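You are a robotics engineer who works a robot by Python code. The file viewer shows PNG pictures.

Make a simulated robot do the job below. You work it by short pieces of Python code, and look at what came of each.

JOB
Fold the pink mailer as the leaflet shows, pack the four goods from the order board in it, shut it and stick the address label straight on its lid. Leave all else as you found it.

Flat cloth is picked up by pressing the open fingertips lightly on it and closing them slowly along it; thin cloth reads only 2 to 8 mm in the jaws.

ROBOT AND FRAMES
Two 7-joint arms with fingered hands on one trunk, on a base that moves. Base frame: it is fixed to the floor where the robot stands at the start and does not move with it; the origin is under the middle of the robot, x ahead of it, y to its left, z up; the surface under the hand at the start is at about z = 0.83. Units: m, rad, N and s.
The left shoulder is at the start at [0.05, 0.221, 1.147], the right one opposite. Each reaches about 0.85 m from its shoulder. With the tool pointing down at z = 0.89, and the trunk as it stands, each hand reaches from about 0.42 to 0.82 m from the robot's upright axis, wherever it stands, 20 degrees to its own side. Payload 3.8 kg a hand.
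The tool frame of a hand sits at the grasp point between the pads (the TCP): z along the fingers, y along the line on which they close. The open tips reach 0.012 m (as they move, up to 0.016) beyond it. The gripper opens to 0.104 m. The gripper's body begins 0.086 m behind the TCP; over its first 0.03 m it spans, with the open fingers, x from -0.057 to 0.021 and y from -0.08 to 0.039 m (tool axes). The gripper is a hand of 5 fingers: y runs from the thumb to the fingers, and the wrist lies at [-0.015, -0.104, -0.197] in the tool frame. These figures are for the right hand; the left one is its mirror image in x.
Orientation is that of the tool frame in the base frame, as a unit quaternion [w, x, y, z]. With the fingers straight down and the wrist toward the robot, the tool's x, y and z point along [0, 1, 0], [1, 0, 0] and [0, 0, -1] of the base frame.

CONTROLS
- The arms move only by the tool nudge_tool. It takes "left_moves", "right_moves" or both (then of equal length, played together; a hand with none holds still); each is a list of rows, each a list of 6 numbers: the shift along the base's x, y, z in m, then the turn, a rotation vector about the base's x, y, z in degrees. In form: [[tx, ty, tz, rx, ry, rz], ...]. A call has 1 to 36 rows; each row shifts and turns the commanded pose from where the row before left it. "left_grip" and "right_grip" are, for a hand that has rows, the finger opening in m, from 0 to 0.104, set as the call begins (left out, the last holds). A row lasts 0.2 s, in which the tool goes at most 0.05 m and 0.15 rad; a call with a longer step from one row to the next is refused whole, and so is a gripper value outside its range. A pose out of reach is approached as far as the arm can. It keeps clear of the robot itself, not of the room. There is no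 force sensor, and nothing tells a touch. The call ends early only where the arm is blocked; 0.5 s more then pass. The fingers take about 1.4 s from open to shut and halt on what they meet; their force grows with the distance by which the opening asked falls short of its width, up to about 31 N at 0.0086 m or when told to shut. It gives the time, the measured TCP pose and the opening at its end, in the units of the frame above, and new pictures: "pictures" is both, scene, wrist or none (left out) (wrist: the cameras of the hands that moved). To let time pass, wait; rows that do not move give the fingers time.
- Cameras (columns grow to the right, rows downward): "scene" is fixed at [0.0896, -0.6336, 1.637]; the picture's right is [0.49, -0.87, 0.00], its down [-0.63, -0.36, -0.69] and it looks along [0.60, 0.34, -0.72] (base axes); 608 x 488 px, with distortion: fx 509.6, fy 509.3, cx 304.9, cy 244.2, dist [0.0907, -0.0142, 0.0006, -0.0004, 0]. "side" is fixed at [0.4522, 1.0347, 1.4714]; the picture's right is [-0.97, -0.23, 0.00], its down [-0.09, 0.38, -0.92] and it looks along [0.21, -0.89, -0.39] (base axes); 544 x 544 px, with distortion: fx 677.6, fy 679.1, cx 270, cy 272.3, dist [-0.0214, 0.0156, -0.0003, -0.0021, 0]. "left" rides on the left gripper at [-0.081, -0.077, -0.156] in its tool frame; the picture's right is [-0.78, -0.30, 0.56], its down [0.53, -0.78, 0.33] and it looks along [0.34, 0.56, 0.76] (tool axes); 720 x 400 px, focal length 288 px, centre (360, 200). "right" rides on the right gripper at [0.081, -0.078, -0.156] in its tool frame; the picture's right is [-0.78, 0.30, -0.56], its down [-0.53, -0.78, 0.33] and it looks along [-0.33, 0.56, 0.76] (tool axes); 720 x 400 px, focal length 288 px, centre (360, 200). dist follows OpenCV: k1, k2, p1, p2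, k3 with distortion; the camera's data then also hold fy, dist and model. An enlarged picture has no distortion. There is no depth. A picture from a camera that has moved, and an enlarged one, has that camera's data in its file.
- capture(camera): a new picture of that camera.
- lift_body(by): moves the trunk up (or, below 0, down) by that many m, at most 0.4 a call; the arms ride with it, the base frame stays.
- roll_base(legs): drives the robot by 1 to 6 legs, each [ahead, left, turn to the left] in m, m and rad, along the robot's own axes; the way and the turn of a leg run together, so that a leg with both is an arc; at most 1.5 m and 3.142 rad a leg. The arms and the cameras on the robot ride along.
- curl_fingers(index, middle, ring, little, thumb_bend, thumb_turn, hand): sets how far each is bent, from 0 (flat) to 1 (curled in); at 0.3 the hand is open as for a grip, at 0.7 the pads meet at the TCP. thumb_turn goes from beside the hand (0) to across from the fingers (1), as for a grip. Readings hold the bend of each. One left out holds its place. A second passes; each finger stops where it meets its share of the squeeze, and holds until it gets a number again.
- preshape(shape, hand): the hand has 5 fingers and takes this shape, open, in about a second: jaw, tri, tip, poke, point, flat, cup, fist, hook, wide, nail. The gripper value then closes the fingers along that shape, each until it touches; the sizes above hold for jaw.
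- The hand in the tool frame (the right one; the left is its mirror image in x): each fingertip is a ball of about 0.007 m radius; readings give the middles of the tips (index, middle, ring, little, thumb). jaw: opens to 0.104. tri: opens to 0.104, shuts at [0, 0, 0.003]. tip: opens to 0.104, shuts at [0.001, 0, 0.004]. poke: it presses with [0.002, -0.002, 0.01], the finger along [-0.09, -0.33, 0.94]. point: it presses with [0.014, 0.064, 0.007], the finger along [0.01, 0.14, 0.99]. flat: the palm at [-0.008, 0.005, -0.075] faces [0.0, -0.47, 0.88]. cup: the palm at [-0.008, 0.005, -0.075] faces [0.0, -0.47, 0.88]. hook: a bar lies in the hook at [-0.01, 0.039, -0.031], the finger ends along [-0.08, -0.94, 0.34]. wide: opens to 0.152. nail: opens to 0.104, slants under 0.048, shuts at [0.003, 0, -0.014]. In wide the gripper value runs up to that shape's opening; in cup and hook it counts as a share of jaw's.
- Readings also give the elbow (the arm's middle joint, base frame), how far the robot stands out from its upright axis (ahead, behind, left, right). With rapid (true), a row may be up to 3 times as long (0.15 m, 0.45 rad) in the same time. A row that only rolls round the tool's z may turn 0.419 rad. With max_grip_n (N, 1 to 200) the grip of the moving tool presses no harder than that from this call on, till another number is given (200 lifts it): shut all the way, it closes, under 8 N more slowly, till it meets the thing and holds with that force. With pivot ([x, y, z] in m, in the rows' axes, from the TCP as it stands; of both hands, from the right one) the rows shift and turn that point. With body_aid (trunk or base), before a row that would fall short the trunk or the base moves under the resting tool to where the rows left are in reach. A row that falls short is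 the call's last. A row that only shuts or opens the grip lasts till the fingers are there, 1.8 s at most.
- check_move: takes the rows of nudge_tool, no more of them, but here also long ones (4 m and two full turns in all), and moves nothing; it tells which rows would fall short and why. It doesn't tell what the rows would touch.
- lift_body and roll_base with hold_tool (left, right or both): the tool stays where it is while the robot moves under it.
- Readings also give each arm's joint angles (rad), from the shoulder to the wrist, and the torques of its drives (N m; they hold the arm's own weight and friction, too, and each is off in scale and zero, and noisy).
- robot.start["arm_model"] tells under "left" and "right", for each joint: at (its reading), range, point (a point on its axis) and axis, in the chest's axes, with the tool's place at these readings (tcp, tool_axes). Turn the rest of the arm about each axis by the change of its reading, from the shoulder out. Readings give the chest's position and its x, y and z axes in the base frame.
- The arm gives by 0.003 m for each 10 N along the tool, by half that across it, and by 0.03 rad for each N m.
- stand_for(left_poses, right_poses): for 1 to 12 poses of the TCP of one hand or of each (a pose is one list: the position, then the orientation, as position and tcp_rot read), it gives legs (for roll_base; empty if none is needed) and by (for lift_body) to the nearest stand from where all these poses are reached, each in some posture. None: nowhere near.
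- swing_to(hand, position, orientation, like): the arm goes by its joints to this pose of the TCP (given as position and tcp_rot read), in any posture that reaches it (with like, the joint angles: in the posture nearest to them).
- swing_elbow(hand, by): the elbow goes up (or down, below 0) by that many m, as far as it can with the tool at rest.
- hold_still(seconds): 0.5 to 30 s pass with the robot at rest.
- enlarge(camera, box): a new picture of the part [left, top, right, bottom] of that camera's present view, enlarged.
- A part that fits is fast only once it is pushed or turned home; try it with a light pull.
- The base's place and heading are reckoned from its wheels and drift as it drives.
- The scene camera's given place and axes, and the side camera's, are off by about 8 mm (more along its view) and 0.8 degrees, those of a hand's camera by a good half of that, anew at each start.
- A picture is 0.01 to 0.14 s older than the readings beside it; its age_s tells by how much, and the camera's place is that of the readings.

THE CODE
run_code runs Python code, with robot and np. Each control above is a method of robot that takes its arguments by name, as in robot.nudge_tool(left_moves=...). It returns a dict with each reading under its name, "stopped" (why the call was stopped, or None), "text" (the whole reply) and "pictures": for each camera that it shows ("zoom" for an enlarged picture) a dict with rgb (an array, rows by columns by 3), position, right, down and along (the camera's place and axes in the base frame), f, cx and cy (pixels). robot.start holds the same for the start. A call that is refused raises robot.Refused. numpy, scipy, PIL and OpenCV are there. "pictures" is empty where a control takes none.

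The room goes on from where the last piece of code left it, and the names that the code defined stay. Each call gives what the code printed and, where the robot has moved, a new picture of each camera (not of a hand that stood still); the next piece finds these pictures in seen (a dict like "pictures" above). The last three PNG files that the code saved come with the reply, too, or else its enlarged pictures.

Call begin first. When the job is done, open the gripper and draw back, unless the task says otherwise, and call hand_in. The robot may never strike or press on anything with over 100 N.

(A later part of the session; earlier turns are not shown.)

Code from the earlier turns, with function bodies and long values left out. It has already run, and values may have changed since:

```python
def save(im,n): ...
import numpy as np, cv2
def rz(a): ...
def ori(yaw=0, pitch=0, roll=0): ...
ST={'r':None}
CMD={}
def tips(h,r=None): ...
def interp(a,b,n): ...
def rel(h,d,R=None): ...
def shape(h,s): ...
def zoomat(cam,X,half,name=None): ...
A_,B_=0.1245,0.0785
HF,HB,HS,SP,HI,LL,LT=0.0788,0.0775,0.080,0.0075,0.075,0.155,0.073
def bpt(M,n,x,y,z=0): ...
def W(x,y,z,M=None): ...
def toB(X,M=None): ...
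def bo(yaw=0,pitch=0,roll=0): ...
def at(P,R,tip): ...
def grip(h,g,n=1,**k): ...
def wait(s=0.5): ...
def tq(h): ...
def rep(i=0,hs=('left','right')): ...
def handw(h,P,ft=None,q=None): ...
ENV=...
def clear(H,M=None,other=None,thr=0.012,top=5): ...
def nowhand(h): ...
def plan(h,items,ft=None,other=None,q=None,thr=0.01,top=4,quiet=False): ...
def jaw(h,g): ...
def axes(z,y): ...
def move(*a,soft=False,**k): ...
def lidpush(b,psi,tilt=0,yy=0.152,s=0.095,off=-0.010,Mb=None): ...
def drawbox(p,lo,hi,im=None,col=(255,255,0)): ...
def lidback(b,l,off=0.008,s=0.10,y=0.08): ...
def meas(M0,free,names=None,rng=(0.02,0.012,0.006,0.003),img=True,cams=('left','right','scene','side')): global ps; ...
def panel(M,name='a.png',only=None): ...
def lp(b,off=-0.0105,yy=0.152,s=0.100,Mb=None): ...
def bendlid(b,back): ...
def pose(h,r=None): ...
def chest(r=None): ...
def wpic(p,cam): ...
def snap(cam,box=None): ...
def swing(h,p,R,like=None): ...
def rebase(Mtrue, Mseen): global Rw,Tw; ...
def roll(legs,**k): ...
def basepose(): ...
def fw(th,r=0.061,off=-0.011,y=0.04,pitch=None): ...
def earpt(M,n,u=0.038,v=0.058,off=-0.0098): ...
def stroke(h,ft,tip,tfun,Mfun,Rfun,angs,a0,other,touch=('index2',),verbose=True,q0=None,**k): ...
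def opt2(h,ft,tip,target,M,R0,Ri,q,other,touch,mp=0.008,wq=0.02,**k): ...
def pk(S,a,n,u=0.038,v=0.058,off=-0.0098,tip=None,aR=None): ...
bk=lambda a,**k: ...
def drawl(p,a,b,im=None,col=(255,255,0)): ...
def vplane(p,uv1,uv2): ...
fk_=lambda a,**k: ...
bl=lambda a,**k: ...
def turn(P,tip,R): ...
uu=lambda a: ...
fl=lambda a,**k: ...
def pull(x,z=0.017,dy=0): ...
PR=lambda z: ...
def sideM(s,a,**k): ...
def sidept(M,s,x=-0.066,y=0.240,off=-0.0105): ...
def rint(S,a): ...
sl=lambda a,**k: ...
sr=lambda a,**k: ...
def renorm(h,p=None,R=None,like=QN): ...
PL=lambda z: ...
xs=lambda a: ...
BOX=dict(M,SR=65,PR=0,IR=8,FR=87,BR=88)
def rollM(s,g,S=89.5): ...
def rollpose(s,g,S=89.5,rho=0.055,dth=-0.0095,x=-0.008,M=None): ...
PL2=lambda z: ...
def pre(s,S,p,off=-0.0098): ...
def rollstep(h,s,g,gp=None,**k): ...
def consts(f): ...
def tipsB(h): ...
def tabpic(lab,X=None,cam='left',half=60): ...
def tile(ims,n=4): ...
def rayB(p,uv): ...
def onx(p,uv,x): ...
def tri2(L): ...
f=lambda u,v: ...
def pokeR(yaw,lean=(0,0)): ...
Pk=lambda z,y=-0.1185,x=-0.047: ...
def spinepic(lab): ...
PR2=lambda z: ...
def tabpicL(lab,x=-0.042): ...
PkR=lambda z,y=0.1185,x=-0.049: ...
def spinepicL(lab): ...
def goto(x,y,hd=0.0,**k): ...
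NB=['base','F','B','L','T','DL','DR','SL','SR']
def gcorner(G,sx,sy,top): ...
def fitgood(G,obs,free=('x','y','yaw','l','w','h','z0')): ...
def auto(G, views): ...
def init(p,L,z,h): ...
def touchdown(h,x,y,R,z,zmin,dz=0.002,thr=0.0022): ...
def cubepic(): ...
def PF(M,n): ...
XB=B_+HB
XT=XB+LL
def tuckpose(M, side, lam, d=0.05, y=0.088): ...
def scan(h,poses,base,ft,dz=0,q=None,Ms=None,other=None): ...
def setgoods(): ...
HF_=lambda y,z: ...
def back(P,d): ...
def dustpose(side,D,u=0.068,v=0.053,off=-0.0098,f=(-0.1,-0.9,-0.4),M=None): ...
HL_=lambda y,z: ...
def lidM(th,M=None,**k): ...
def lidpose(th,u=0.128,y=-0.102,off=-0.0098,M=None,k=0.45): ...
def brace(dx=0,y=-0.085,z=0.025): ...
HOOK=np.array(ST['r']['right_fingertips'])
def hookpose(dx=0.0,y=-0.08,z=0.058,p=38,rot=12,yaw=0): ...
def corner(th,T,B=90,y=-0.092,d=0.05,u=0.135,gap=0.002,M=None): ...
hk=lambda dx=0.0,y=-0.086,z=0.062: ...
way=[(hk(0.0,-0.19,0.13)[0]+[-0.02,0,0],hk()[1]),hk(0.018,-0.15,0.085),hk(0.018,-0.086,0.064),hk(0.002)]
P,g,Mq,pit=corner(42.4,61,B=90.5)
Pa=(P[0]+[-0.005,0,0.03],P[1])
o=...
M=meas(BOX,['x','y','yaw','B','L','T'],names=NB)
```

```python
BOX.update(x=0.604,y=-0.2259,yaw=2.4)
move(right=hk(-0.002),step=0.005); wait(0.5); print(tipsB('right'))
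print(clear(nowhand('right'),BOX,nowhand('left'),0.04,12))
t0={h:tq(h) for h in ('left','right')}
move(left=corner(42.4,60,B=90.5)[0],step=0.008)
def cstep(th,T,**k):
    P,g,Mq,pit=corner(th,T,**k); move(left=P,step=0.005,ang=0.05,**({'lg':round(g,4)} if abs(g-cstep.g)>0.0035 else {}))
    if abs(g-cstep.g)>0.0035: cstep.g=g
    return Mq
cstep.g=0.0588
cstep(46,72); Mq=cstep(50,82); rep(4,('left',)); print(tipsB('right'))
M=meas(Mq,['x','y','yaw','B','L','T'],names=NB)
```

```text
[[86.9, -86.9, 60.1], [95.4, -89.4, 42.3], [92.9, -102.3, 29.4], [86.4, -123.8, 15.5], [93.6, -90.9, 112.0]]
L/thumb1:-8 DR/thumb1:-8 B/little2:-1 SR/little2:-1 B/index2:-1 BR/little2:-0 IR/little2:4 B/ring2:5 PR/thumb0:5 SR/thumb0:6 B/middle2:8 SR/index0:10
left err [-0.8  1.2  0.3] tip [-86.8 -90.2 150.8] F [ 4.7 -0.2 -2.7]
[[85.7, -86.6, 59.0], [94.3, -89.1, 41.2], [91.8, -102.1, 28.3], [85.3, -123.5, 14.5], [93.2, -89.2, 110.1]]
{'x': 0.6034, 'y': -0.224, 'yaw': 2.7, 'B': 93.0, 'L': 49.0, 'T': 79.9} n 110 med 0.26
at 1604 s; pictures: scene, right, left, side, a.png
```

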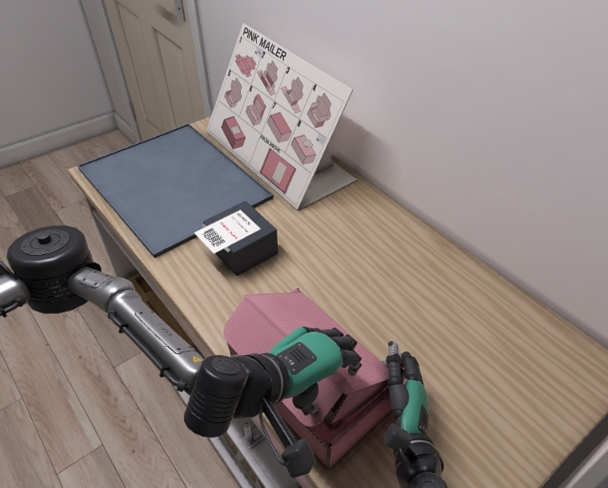

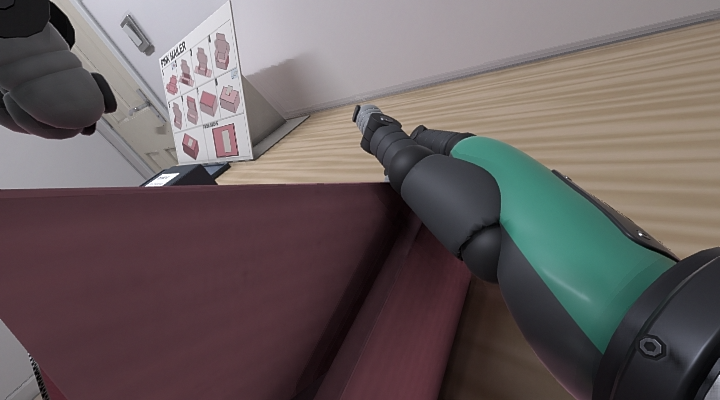

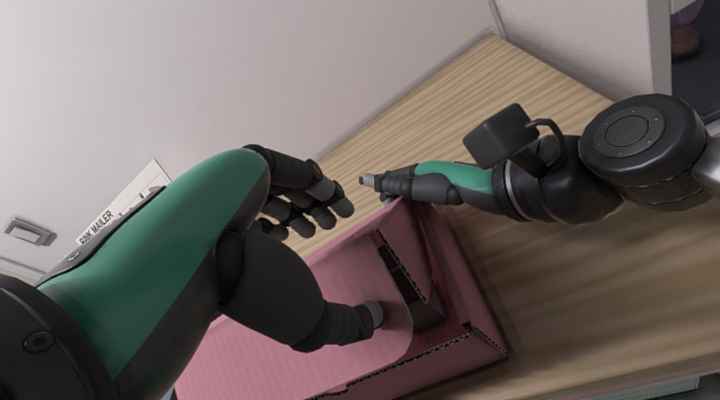

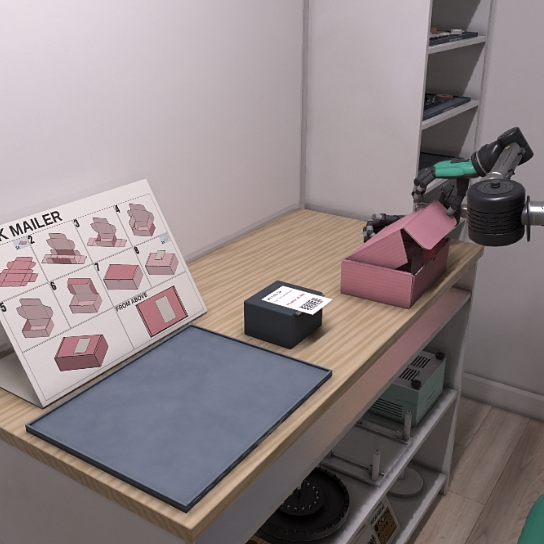

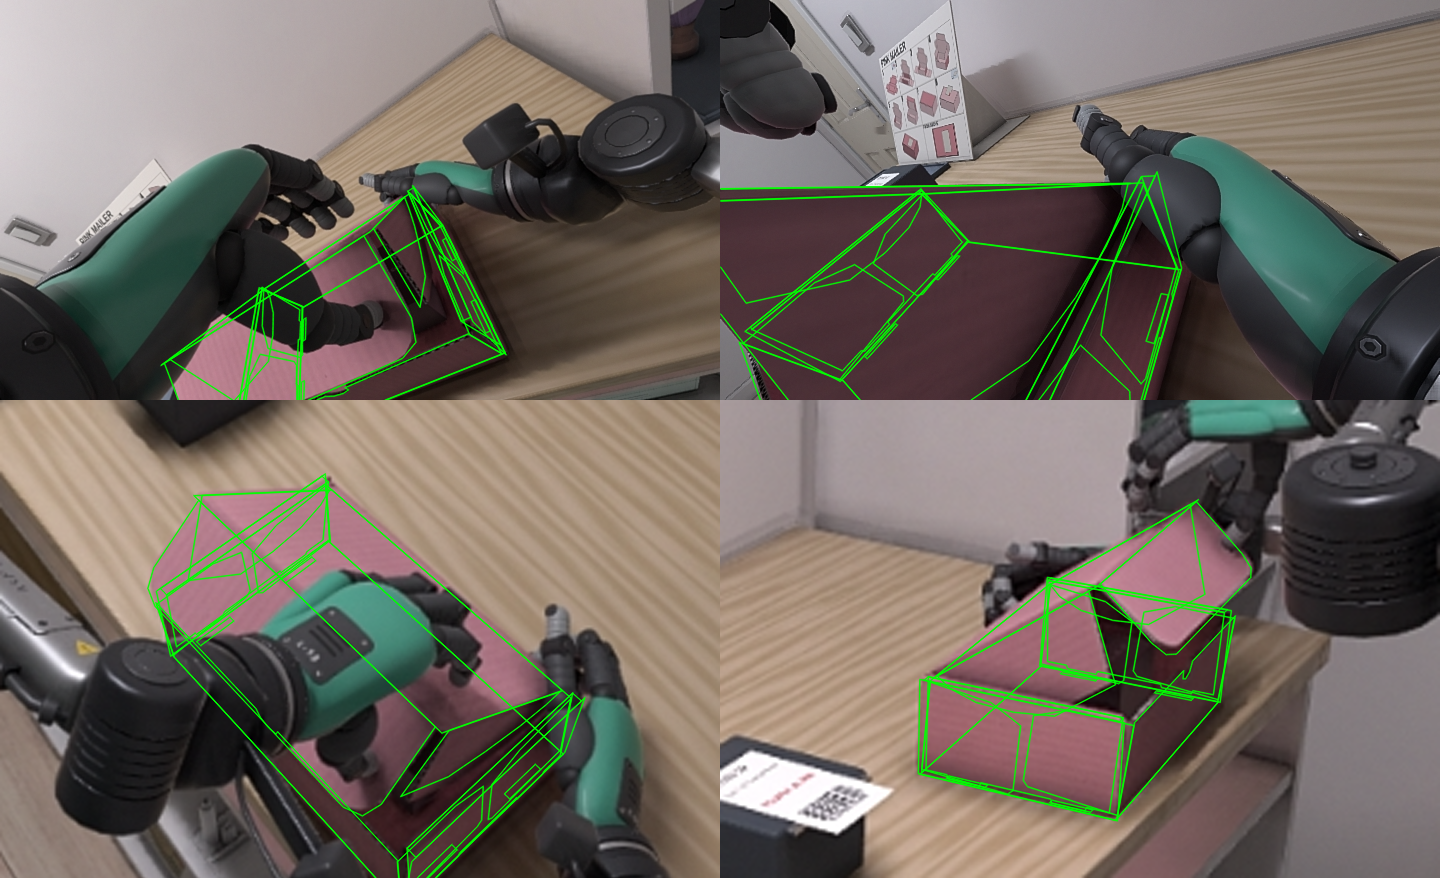

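```python
cstep(52,91); Mq=cstep(54,99); rep(4,('left',)); print(tipsB('right'))
pL=zoomat('left',W(-0.085,-0.10,0.09),110,'b.png'); pS=zoomat('side',W(-0.06,0.06,0.09),46,'c.png')
M=meas(dict(Mq,B=91,L=56,T=93),['x','y','yaw','B','L','T'],names=NB,rng=(0.012,0.006,0.003))
```

```text
left err [-0.4 -0.4  0.2] tip [-80.4 -91.4 127.1] F [ 6.4  0.9 -2.2]
[[87.2, -86.8, 58.8], [94.5, -89.1, 41.5], [92.0, -102.1, 28.6], [85.6, -123.5, 14.8], [93.4, -89.2, 110.4]]
{'x': 0.6078, 'y': -0.2241, 'yaw': 3.2, 'B': 92.2, 'L': 56.7, 'T': 88.2} n 164 med 0.65
at 1606 s; pictures: scene, left, side, b.png, c.png, a.png
```

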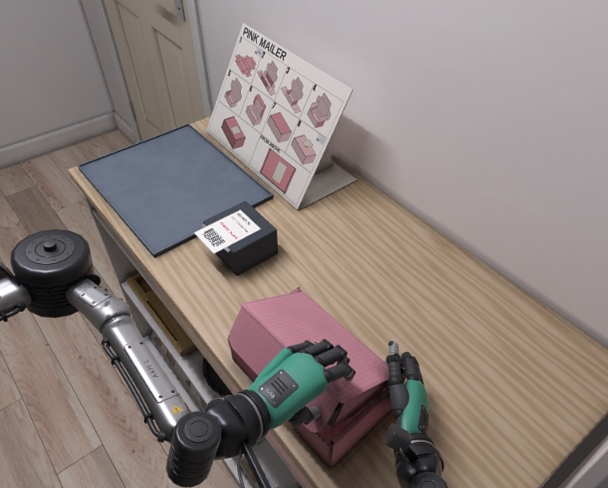

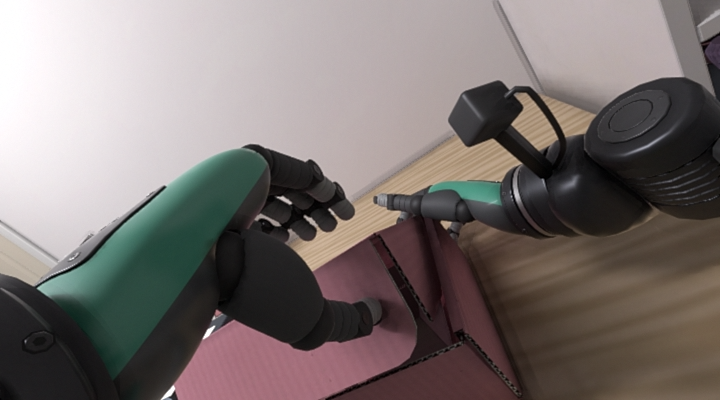

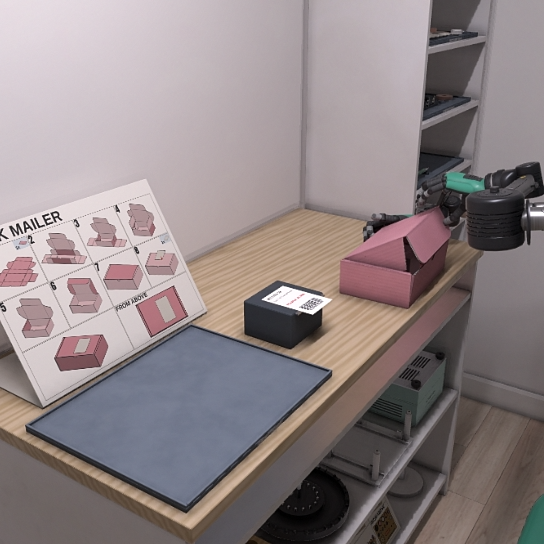

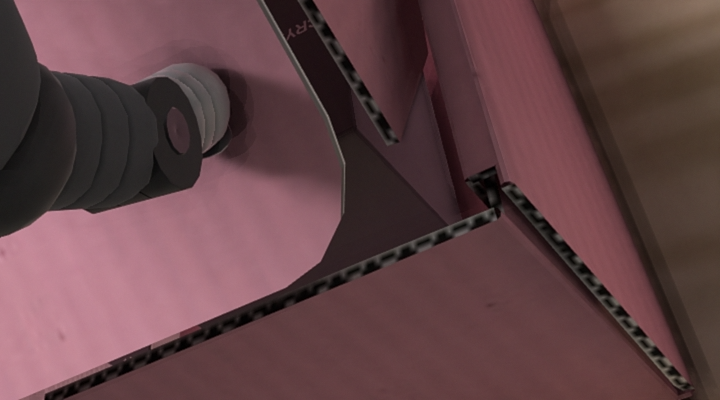

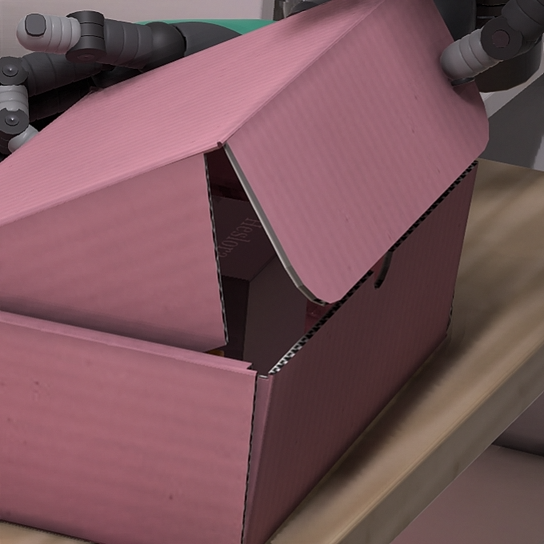

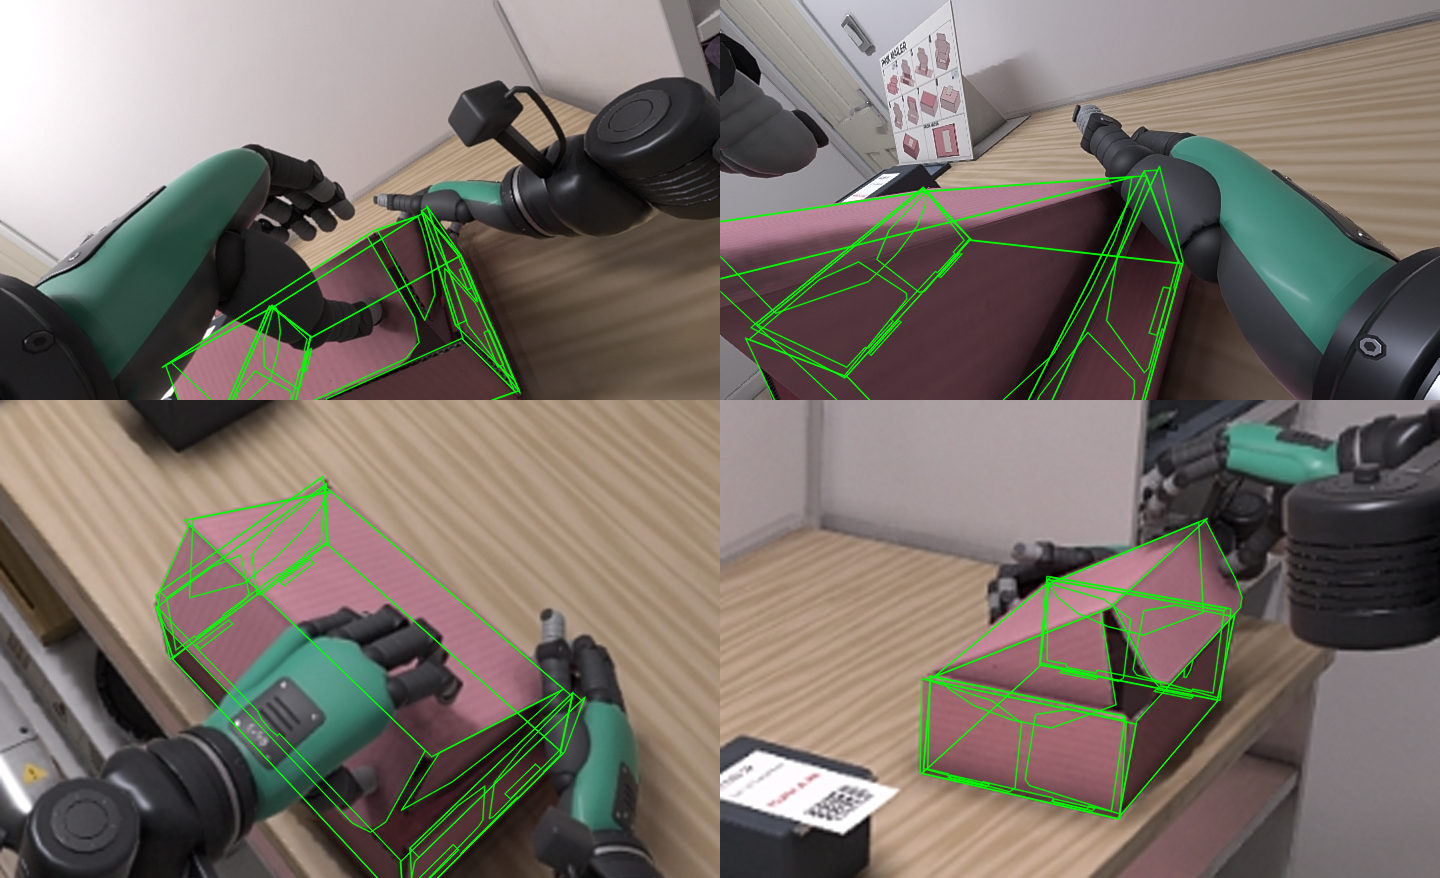

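```python
def ony(p,uv,y,M):
    o=toB(p['position'],M); d=(((uv[0]-p['cx'])/p['f'])*p['right']+((uv[1]-p['cy'])/p['f'])*p['down']+p['along'])@rz(M['yaw']); return ((o+d*(y-o[1])/d[1])*1000).round(1)
print('side: tip',ony(pS,(331,303),0.092,M),'wall top',ony(pS,(271,375),0.122,M),'K',ony(pS,(226,143),0.1097,M))
print('left: tip',ony(pL,(290,287),-0.092,M),'wall top',ony(pL,(494,208),-0.122,M),ony(pL,(497,218),-0.122,M))
print('model tip',toB(bpt(M,'T',XT+LT,0,-0.0026),M),'K',toB(bpt(M,'T',XT,0,-0.0026),M),'wall',toB(bpt(M,'F',-B_-HF,0,0),M),'thumb',toB(tips('left')[4],M))
```

```text
side: tip [-95.3  92.   96.6] wall top [-85.1 122.   78.3] K [-58.2 109.7 155.9]
left: tip [-104.5  -92.   102.2] wall top [ -87.4 -122.    78.1] [ -89.5 -122.    78.1]
model tip [-0.099   0.      0.0976] K [-0.0593  0.      0.1589] wall [-0.0854  0.      0.0785] thumb [-0.0855 -0.0918  0.1271]
at 1606 s; pictures: none, as the robot has not moved
```

```python
from scipy.optimize import brentq
ftL=np.array(ST['r']['left_fingertips']); thT=ftL[4]; fgT=(ftL[0]+ftL[1])/2; sepv=fgT-thT; sep=np.hypot(sepv[1],sepv[2]); print(sep,thT)
MB=dict(M)
def corner2(th,T,d=0.041,gap=0.003,B=92,y=-0.092,M=None,off=-0.0105):
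    Mq=dict(M or MB,B=B,L=th+90-B,T=T); a=bpt(Mq,'T',XT+d,y,off)
    u=brentq(lambda u:np.linalg.norm(bpt(Mq,'L',XB+u,y,-0.0098-gap)-a)-sep,0.06,0.16)
    v=(bpt(Mq,'L',XB+u,y,-0.0098-gap)-a)@rz(Mq['yaw']); pit=np.degrees(np.arctan2(v[2],v[0])+np.arctan2(sepv[2],sepv[1]))
    return at(a,ori(BOX['yaw'],pit),thT),Mq,u,pit
P,Mq,u,pit=corner2(58.9,88.2,gap=0.01); print('now',(P[0]-CMD['left'][0]).round(4),u,pit)
P,Mq,u,pit=corner2(58.5,105,gap=0.006); print((P[0]-CMD['left'][0]).round(4),u,pit,toB(bpt(Mq,'T',XT+LT,0,-0.0026),Mq))
move(left=P,step=0.006,ang=0.06); rep(4,('left',))
pL=zoomat('left',W(-0.085,-0.10,0.09),110,'b.png'); pS=zoomat('side',W(-0.06,0.06,0.09),46,'c.png')
```

```text
0.06939999999999999 [ 0.0009 -0.0353  0.004 ]
now [-0.001  -0.0006 -0.0004] 0.13269215078378976 29.47935027534914
[ 0.0103  0.     -0.0092] 0.11660491503623338 25.374127112947246 [-0.0796 -0.      0.0892]
left err [-2.2  0.2 -0.5] tip [-75.8 -92.1 123.9] F [ 7.6  0.3 -3.1]
at 1607 s; pictures: scene, left, side, b.png, c.png
```

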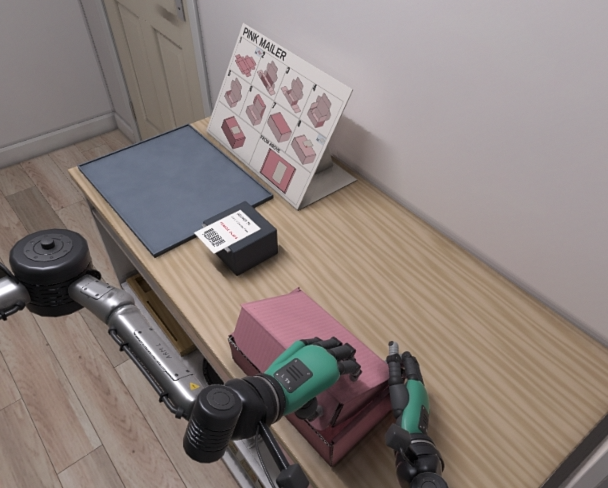

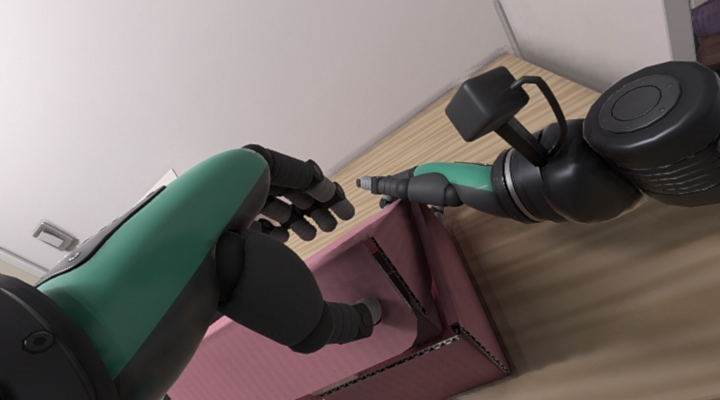

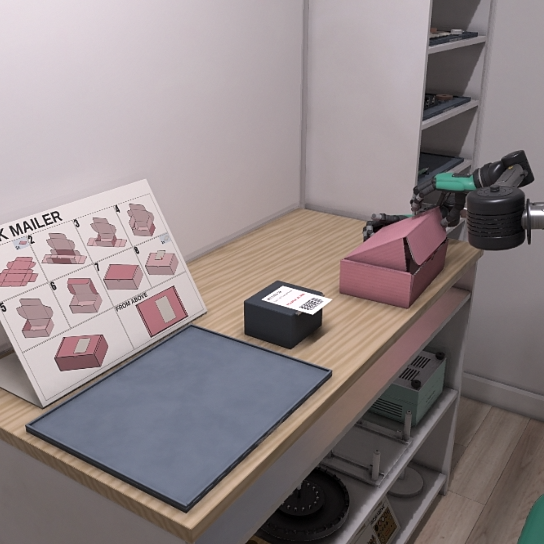

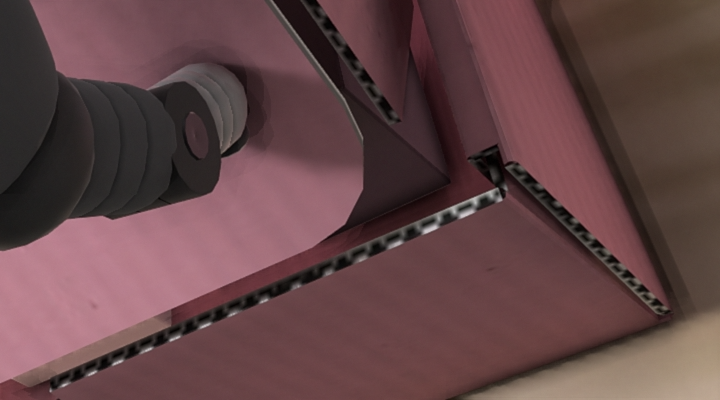

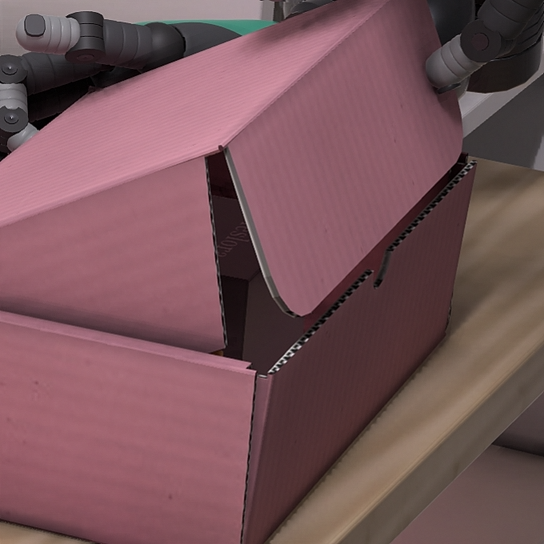

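```python
print('side: tip',ony(pS,(302,316),0.092,M),'wall top',ony(pS,(270,375),0.122,M),'K',ony(pS,(227,147),0.1097,M))
print('left: tip',ony(pL,(315,245),-0.092,M),'wall top',ony(pL,(500,188),-0.122,M),ony(pL,(503,198),-0.122,M))
# the tip's edge and the wall's edge as lines, from both cameras
def edge(L):
    A=[];b=[]
    for p,uv in L:
        o=toB(p['position'],M); d=(((uv[0]-p['cx'])/p['f'])*p['right']+((uv[1]-p['cy'])/p['f'])*p['down']+p['along'])@rz(M['yaw']); n=np.array([d[2],-d[0]]); n/=np.linalg.norm(n); A.append(n); b.append(n@o[[0,2]])
    return (np.linalg.lstsq(np.array(A),np.array(b),rcond=None)[0]*1000).round(1)
print('tip edge',edge([(pS,(302,316)),(pS,(400,222)),(pL,(315,245)),(pL,(100,340))]),'wall inner edge',edge([(pS,(300,339)),(pS,(430,203)),(pL,(500,188)),(pL,(150,338))]))
```

```text
side: tip [-85.3  92.   89.5] wall top [-84.8 122.   78.2] K [-58.7 109.7 154.5]
left: tip [-90.1 -92.   92.3] wall top [ -81.9 -122.    71. ] [ -84.1 -122.    71.3]
tip edge [-102.1  112.2] wall inner edge [-95.2  94.6]
at 1607 s; pictures: none, as the robot has not moved
```

```python
pC=zoomat('scene',W(-0.085,0.06,0.085),51); save(np.clip((pC['rgb']/255.)**0.7*255,0,255).astype(np.uint8),'a.png')
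pL=zoomat('left',W(-0.085,-0.10,0.09),110,'b.png')
```

```text
at 1607 s; pictures: a.png, b.png
```

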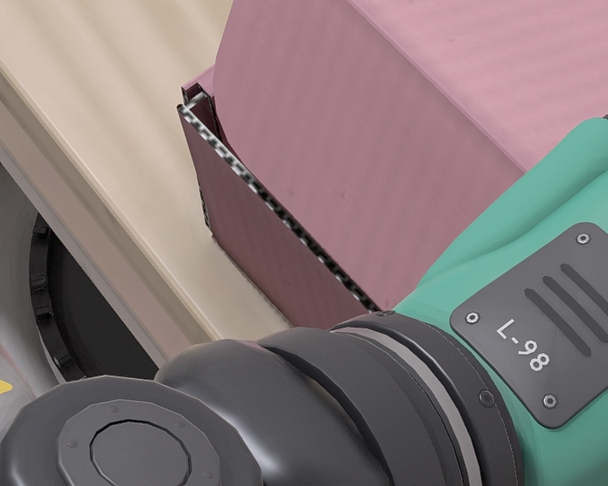

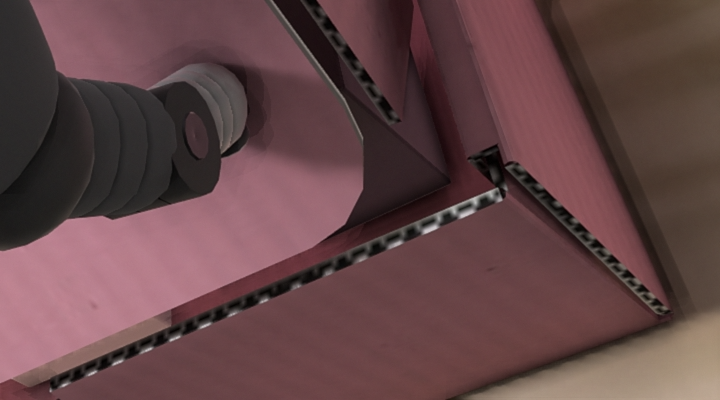

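```python
move(left=[corner2(59.5,109,gap=0.005)[0],corner2(63,109,gap=0.003)[0],corner2(66.5,108.5,gap=0.002)[0]],step=0.007,ang=0.06); rep(4,('left',))
pL=zoomat('left',W(-0.085,-0.10,0.09),110,'b.png'); pS=zoomat('side',W(-0.06,0.06,0.09),46,'c.png')
```

```text
left err [-0.5  0.3 -0.3] tip [-75.6 -92.3 100.2] F [ 7.3  0.1 -2.3]
at 1609 s; pictures: scene, left, side, b.png, c.png
```

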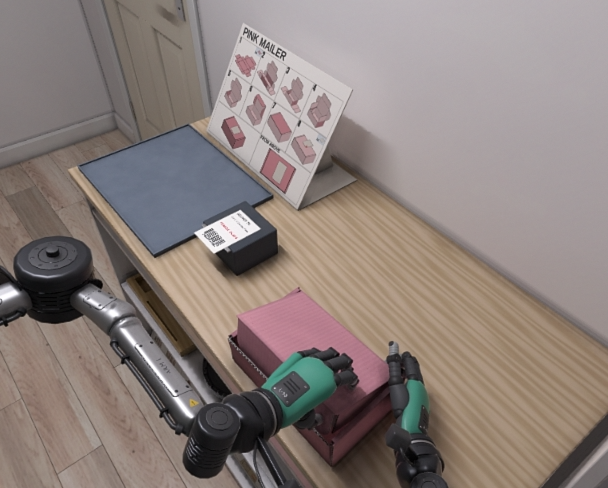

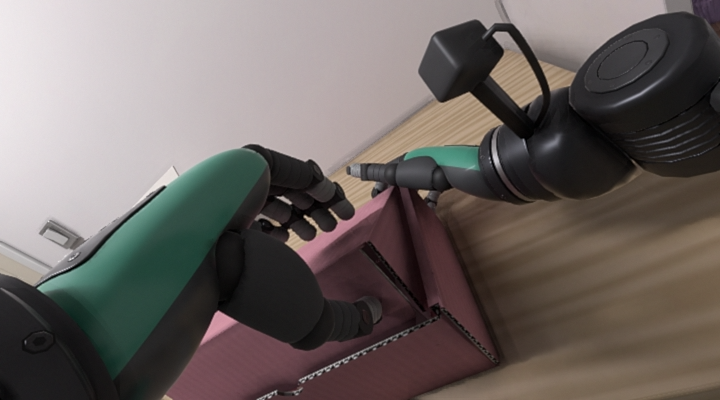

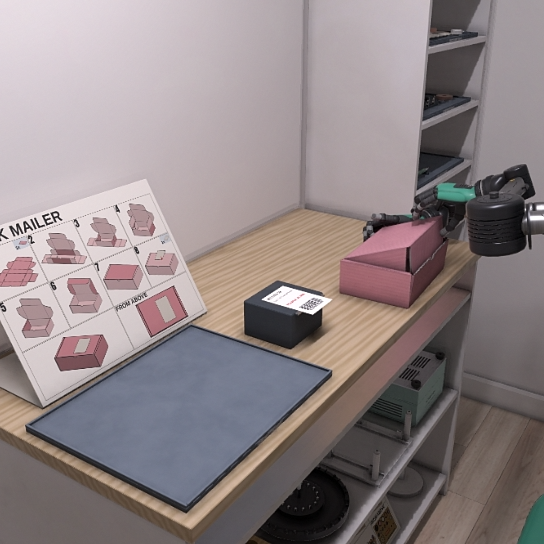

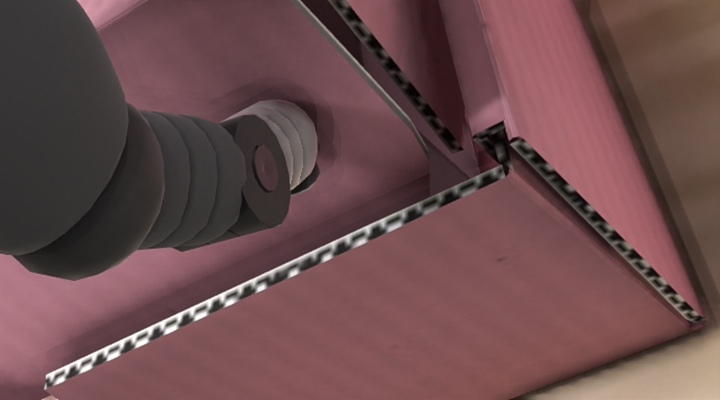

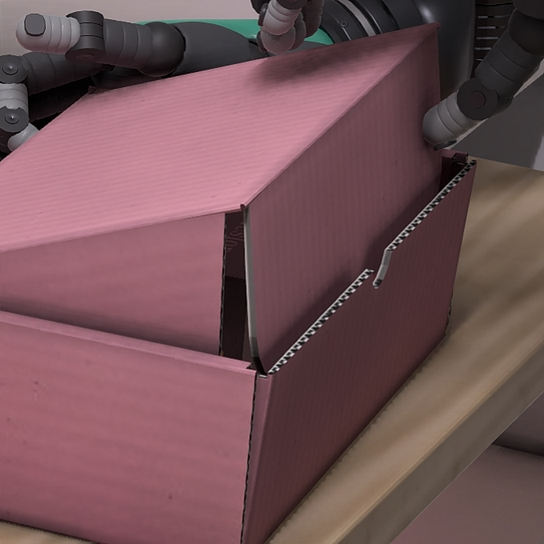

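```python
def press(th,pit,u=0.12,y=-0.085,B=92):
    Mq=dict(MB,B=B,L=th+90-B); return at(bpt(Mq,'L',XB+u,y,-0.0098),ori(BOX['yaw'],pit),fgT)
print(toB(tips('left')[1]),toB(bpt(dict(MB,B=92,L=66),'L',XB+0.12,-0.085,-0.0098)))
move(left=[press(68,30,y=-0.089),press(71,16,y=-0.087),press(77,8),press(84,6),press(89,5)],step=0.007,ang=0.08); rep(1,('left',))
pL=zoomat('left',W(-0.085,-0.10,0.08),130,'b.png'); pS=zoomat('side',W(-0.02,0.06,0.07),60,'c.png')
```

```text
[-0.0141 -0.0808  0.1313] [-0.0268 -0.0838  0.1315]
left err [ 0.7  0.9 -0.2] tip [-40.1 -75.4  89.5] F [ 0.3  0.5 -1.1]
at 1612 s; pictures: scene, left, side, b.png, c.png
```

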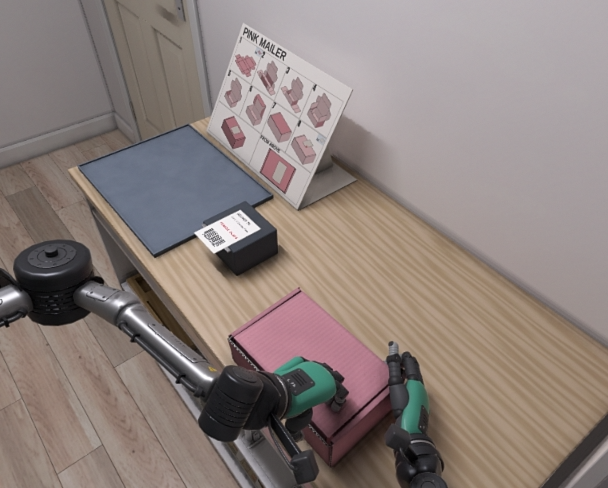

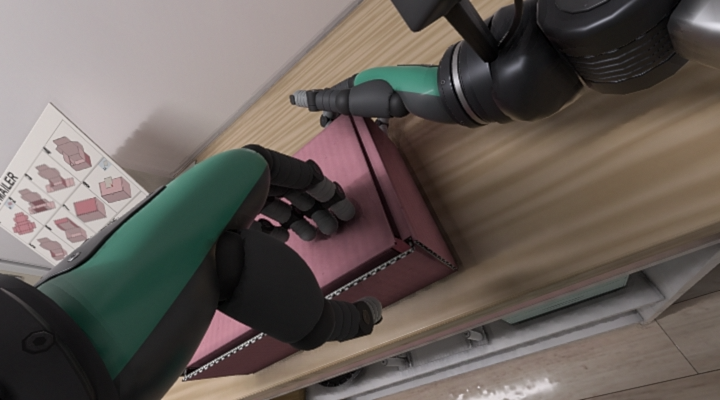

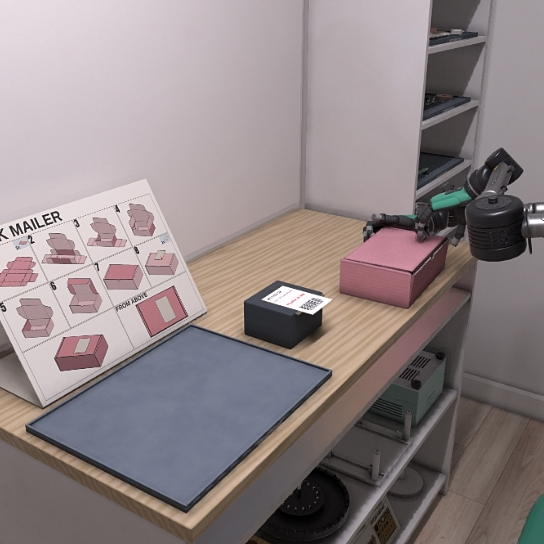

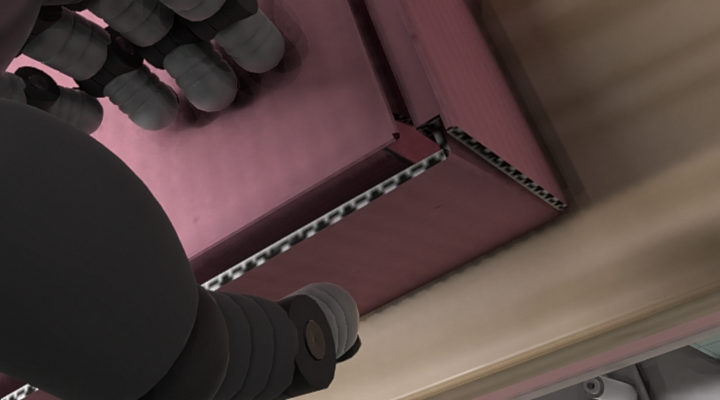

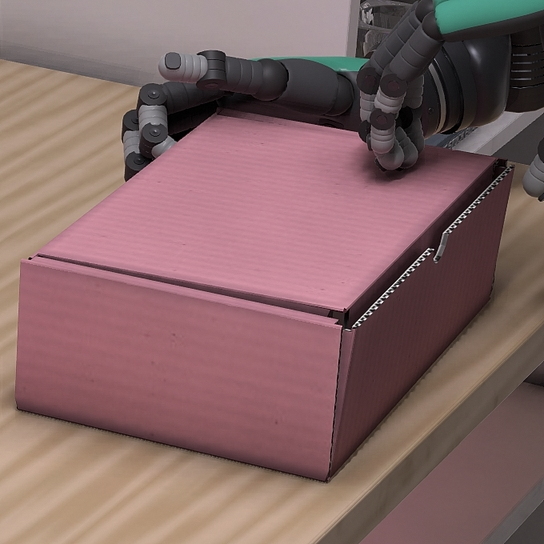

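```python
move(left=press(91,5),step=0.003); wait(0.5); rep(1,('left',))
move(left=press(93,5),step=0.003); wait(0.5); rep(1,('left',))
pS=zoomat('side',W(-0.02,0.06,0.07),60,'b.png')
move(right=[hk(0.018,-0.086,0.064),hk(0.018,-0.15,0.085),(hk(0.0,-0.19,0.13)[0]+[-0.02,0,0],hk()[1])],step=0.015)
move(right=((0.55,-0.47,0.97),ori(65,25)),step=0.03); shape('right','jaw')
for i in range(4): wait(30)
rep(1,('left',))
pS0=zoomat('side',W(-0.02,0.06,0.07),60,'c.png'); pR0=zoomat('right',W(-0.03,-0.11,0.07),110,'a.png')
```

```text
left err [ 0.8 -0.6 -0.8] tip [-38.  -77.1  84.5] F [ 2.   0.4 -1.9]
left err [1.5 0.3 1. ] tip [-37.6 -75.7  81.6] F [ 0.4 -0.3 -3.5]
left err [1.2 0.1 1.4] tip [-37.8 -76.3  83.3] F [ 0.9 -0.1 -4.6]
at 1745 s; pictures: scene, right, left, side, b.png, c.png, a.png
```

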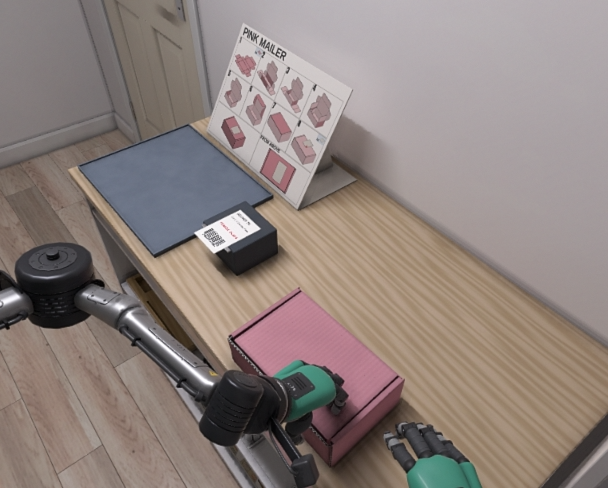

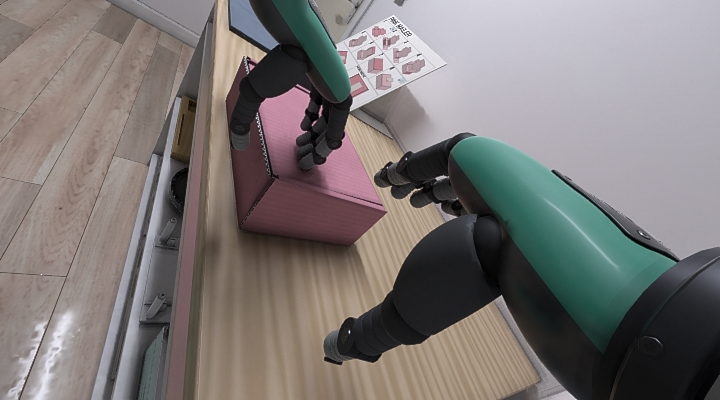

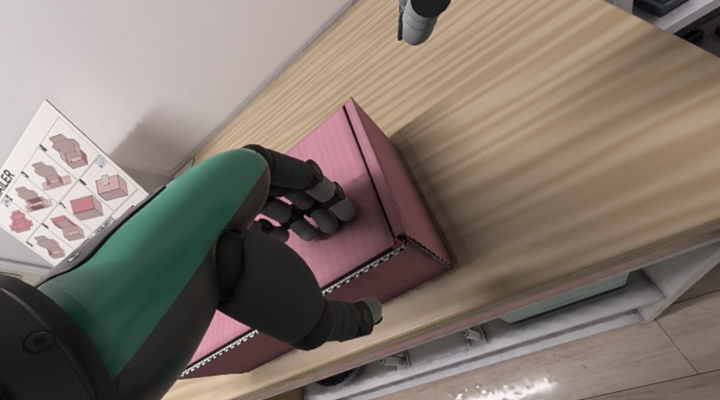

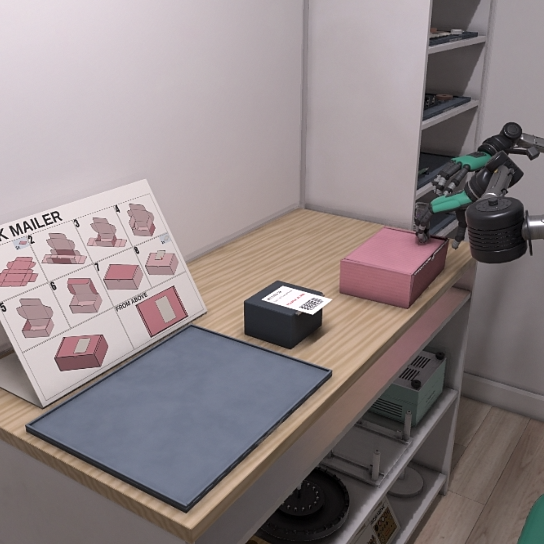

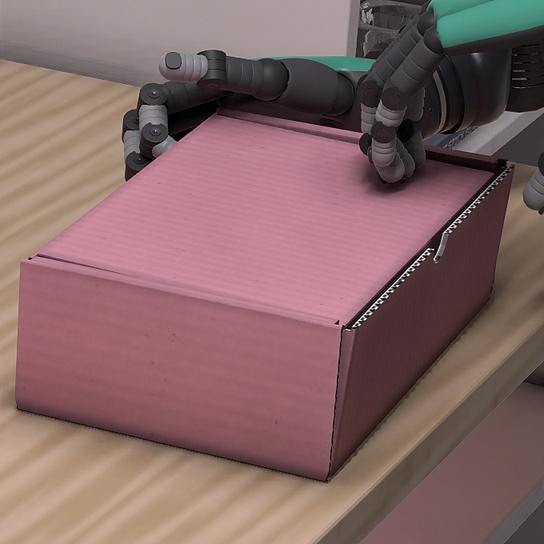

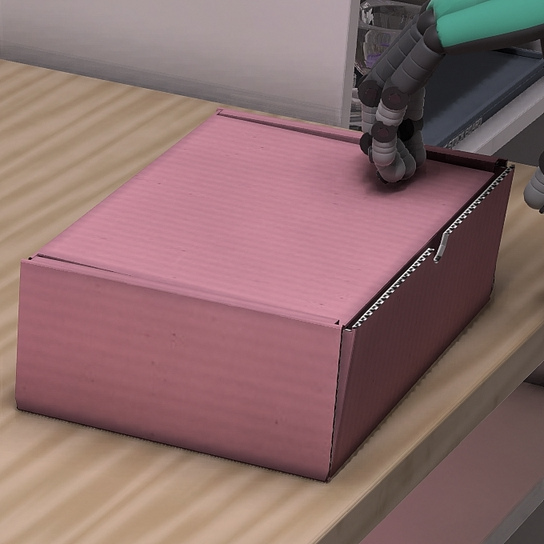

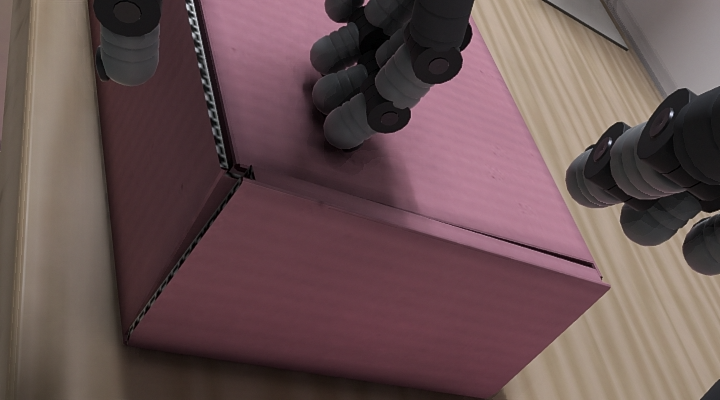

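```python
import inspect
print(BOX); print(MB)
print(pose('left')); print(pose('right'))
print(CMD)
print(ENV.keys())
```

```text
{'F': 85, 'B': 90.5, 'FL': 90, 'FR': 90, 'BL': 90, 'BR': 90, 'SL': 87, 'SR': 87, 'PL': 92, 'PR': 92, 'IL': 94, 'IR': 94, 'L': 41.9, 'T': 61, 'DL': 94.75480214875054, 'DR': 100.56315987194931, 'x': 0.604, 'y': -0.2259, 'z': 0.833, 'yaw': 2.4}
{'F': 85, 'B': 92.16216506379315, 'FL': 90, 'FR': 90, 'BL': 90, 'BR': 90, 'SL': 87, 'SR': 87, 'PL': 92, 'PR': 92, 'IL': 94, 'IR': 94, 'L': 56.736599194140005, 'T': 88.20684550984906, 'DL': 94.75480214875054, 'DR': 100.56315987194931, 'x': 0.607758059197343, 'y': -0.22413295617138057, 'z': 0.833, 'yaw': 3.2155392041156947}
(array([ 0.5351, -0.3158,  0.9164]), array([[-0.0399,  0.9945,  0.097 ],
       [ 0.9992,  0.0396,  0.0046],
       [ 0.0007,  0.0971, -0.9953]]))
(array([ 0.5501, -0.4684,  0.9685]), array([[-0.9025,  0.3873,  0.1885],
       [ 0.4306,  0.8179,  0.3816],
       [-0.0064,  0.4255, -0.9049]]))
{'left': (array([ 0.5339, -0.3159,  0.915 ]), array([[-0.0419,  0.9953,  0.0871],
       [ 0.9991,  0.0417,  0.0036],
       [-0.    ,  0.0872, -0.9962]])), 'right': (array([ 0.55, -0.47,  0.97]), array([[-0.9063,  0.383 ,  0.1786],
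       [ 0.4226,  0.8214,  0.383 ],
       [ 0.    ,  0.4226, -0.9063]]))}
dict_keys(['table', 'shelf', 'wall', 'disp', 'label', 'leaflet', 'leaflet2', 'leaflet3', 'gcube', 'gflat'])
at 1745 s; pictures: none, as the robot has not moved
```

```python
BOX.update({'B':92,'L':89,'T':92,'DL':95,'DR':100,'x':0.6078,'y':-0.2241,'yaw':3.2})
pa=zoomat('side',W(-0.02,0.06,0.07),60)
p,R=CMD['left']
for dz in [0.002,0.004,0.006,0.010,0.016,0.03]:
    move(left=(p+np.array([0,0,dz]),R),step=0.002)
    print(dz,pose('left')[0], tipsB('left') if 'tipsB' in globals() else '')
wait(2)
pb=zoomat('side',W(-0.02,0.06,0.07),60)
save(tile([pa['rgb'],pb['rgb']],2),'a.png')
```

```text
0.002 [ 0.535  -0.3156  0.9169] [[-43.7, -93.3, 83.2], [-42.8, -77.2, 83.8], [-42.1, -60.6, 87.4], [-40.8, -46.1, 99.3], [-111.9, -87.1, 77.7]]
0.004 [ 0.5346 -0.317   0.9157] [[-44.3, -94.6, 81.8], [-43.4, -78.5, 82.3], [-42.6, -61.9, 85.9], [-41.2, -47.4, 97.9], [-112.5, -88.4, 76.7]]
0.006 [ 0.5348 -0.3167  0.9195] [[-44.0, -94.3, 85.6], [-43.1, -78.2, 86.1], [-42.4, -61.6, 89.7], [-41.0, -47.2, 101.7], [-112.3, -88.1, 80.5]]
0.01 [ 0.5351 -0.3159  0.923 ] [[-43.7, -93.6, 89.1], [-42.8, -77.5, 89.6], [-42.1, -60.9, 93.2], [-40.7, -46.4, 105.2], [-112.0, -87.4, 84.0]]
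0.016 [ 0.5353 -0.3164  0.93  ] [[-43.5, -94.0, 96.1], [-42.6, -77.9, 96.6], [-41.8, -61.4, 100.2], [-40.5, -46.9, 112.2], [-111.7, -87.8, 91.0]]
0.03 [ 0.5354 -0.3154  0.9436] [[-43.4, -93.1, 109.7], [-42.5, -77.0, 110.2], [-41.7, -60.4, 113.8], [-40.3, -45.9, 125.8], [-111.6, -86.9, 104.6]]
at 1758 s; pictures: scene, left, side, a.png
```

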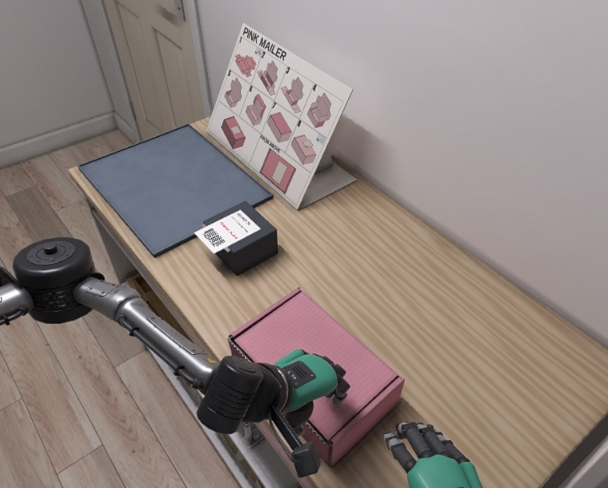

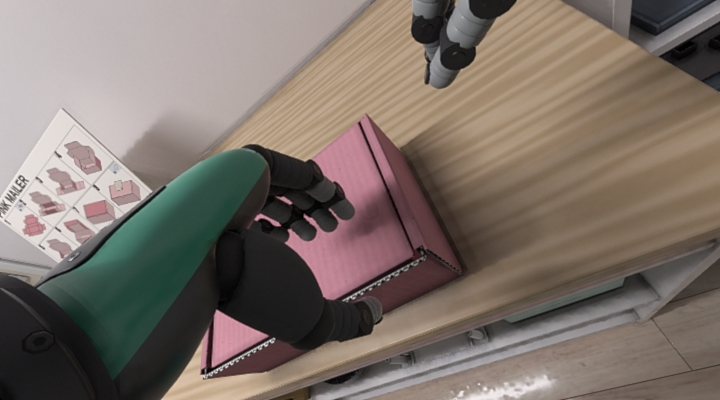

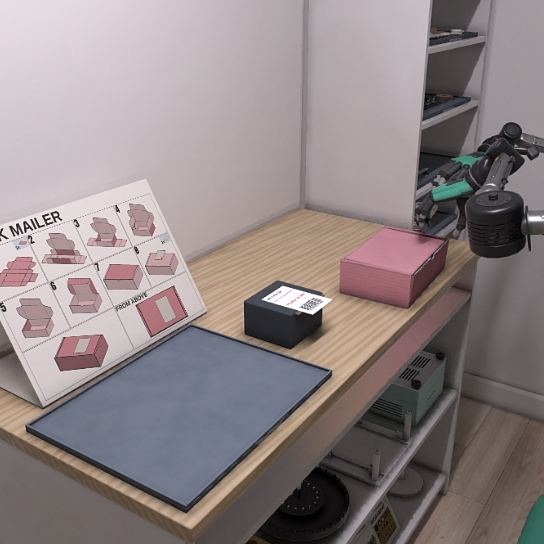

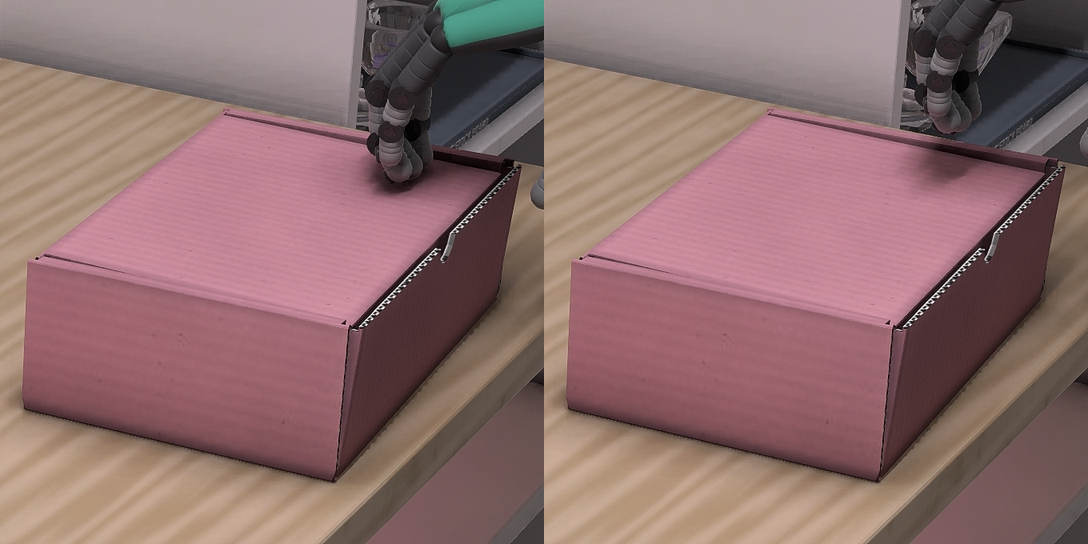

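```python
p,R=CMD['left']
move(left=(p+np.array([0,0,0.06]),R))
wait(10)
pc=zoomat('side',W(-0.02,0.06,0.07),60)
z1=snap('side',[20,270,210,400])
z2=snap('scene',[210,90,330,210])
z3=snap('scene',[185,190,290,285])
z4=snap('side',[235,265,345,360])
save(tile([pc['rgb'],z1['rgb']],2),'a.png')
save(tile([z2['rgb'],z3['rgb']],2),'b.png')
save(z4['rgb'],'c.png')
```

```text
at 1776 s; pictures: scene, left, side, a.png, b.png, c.png
```

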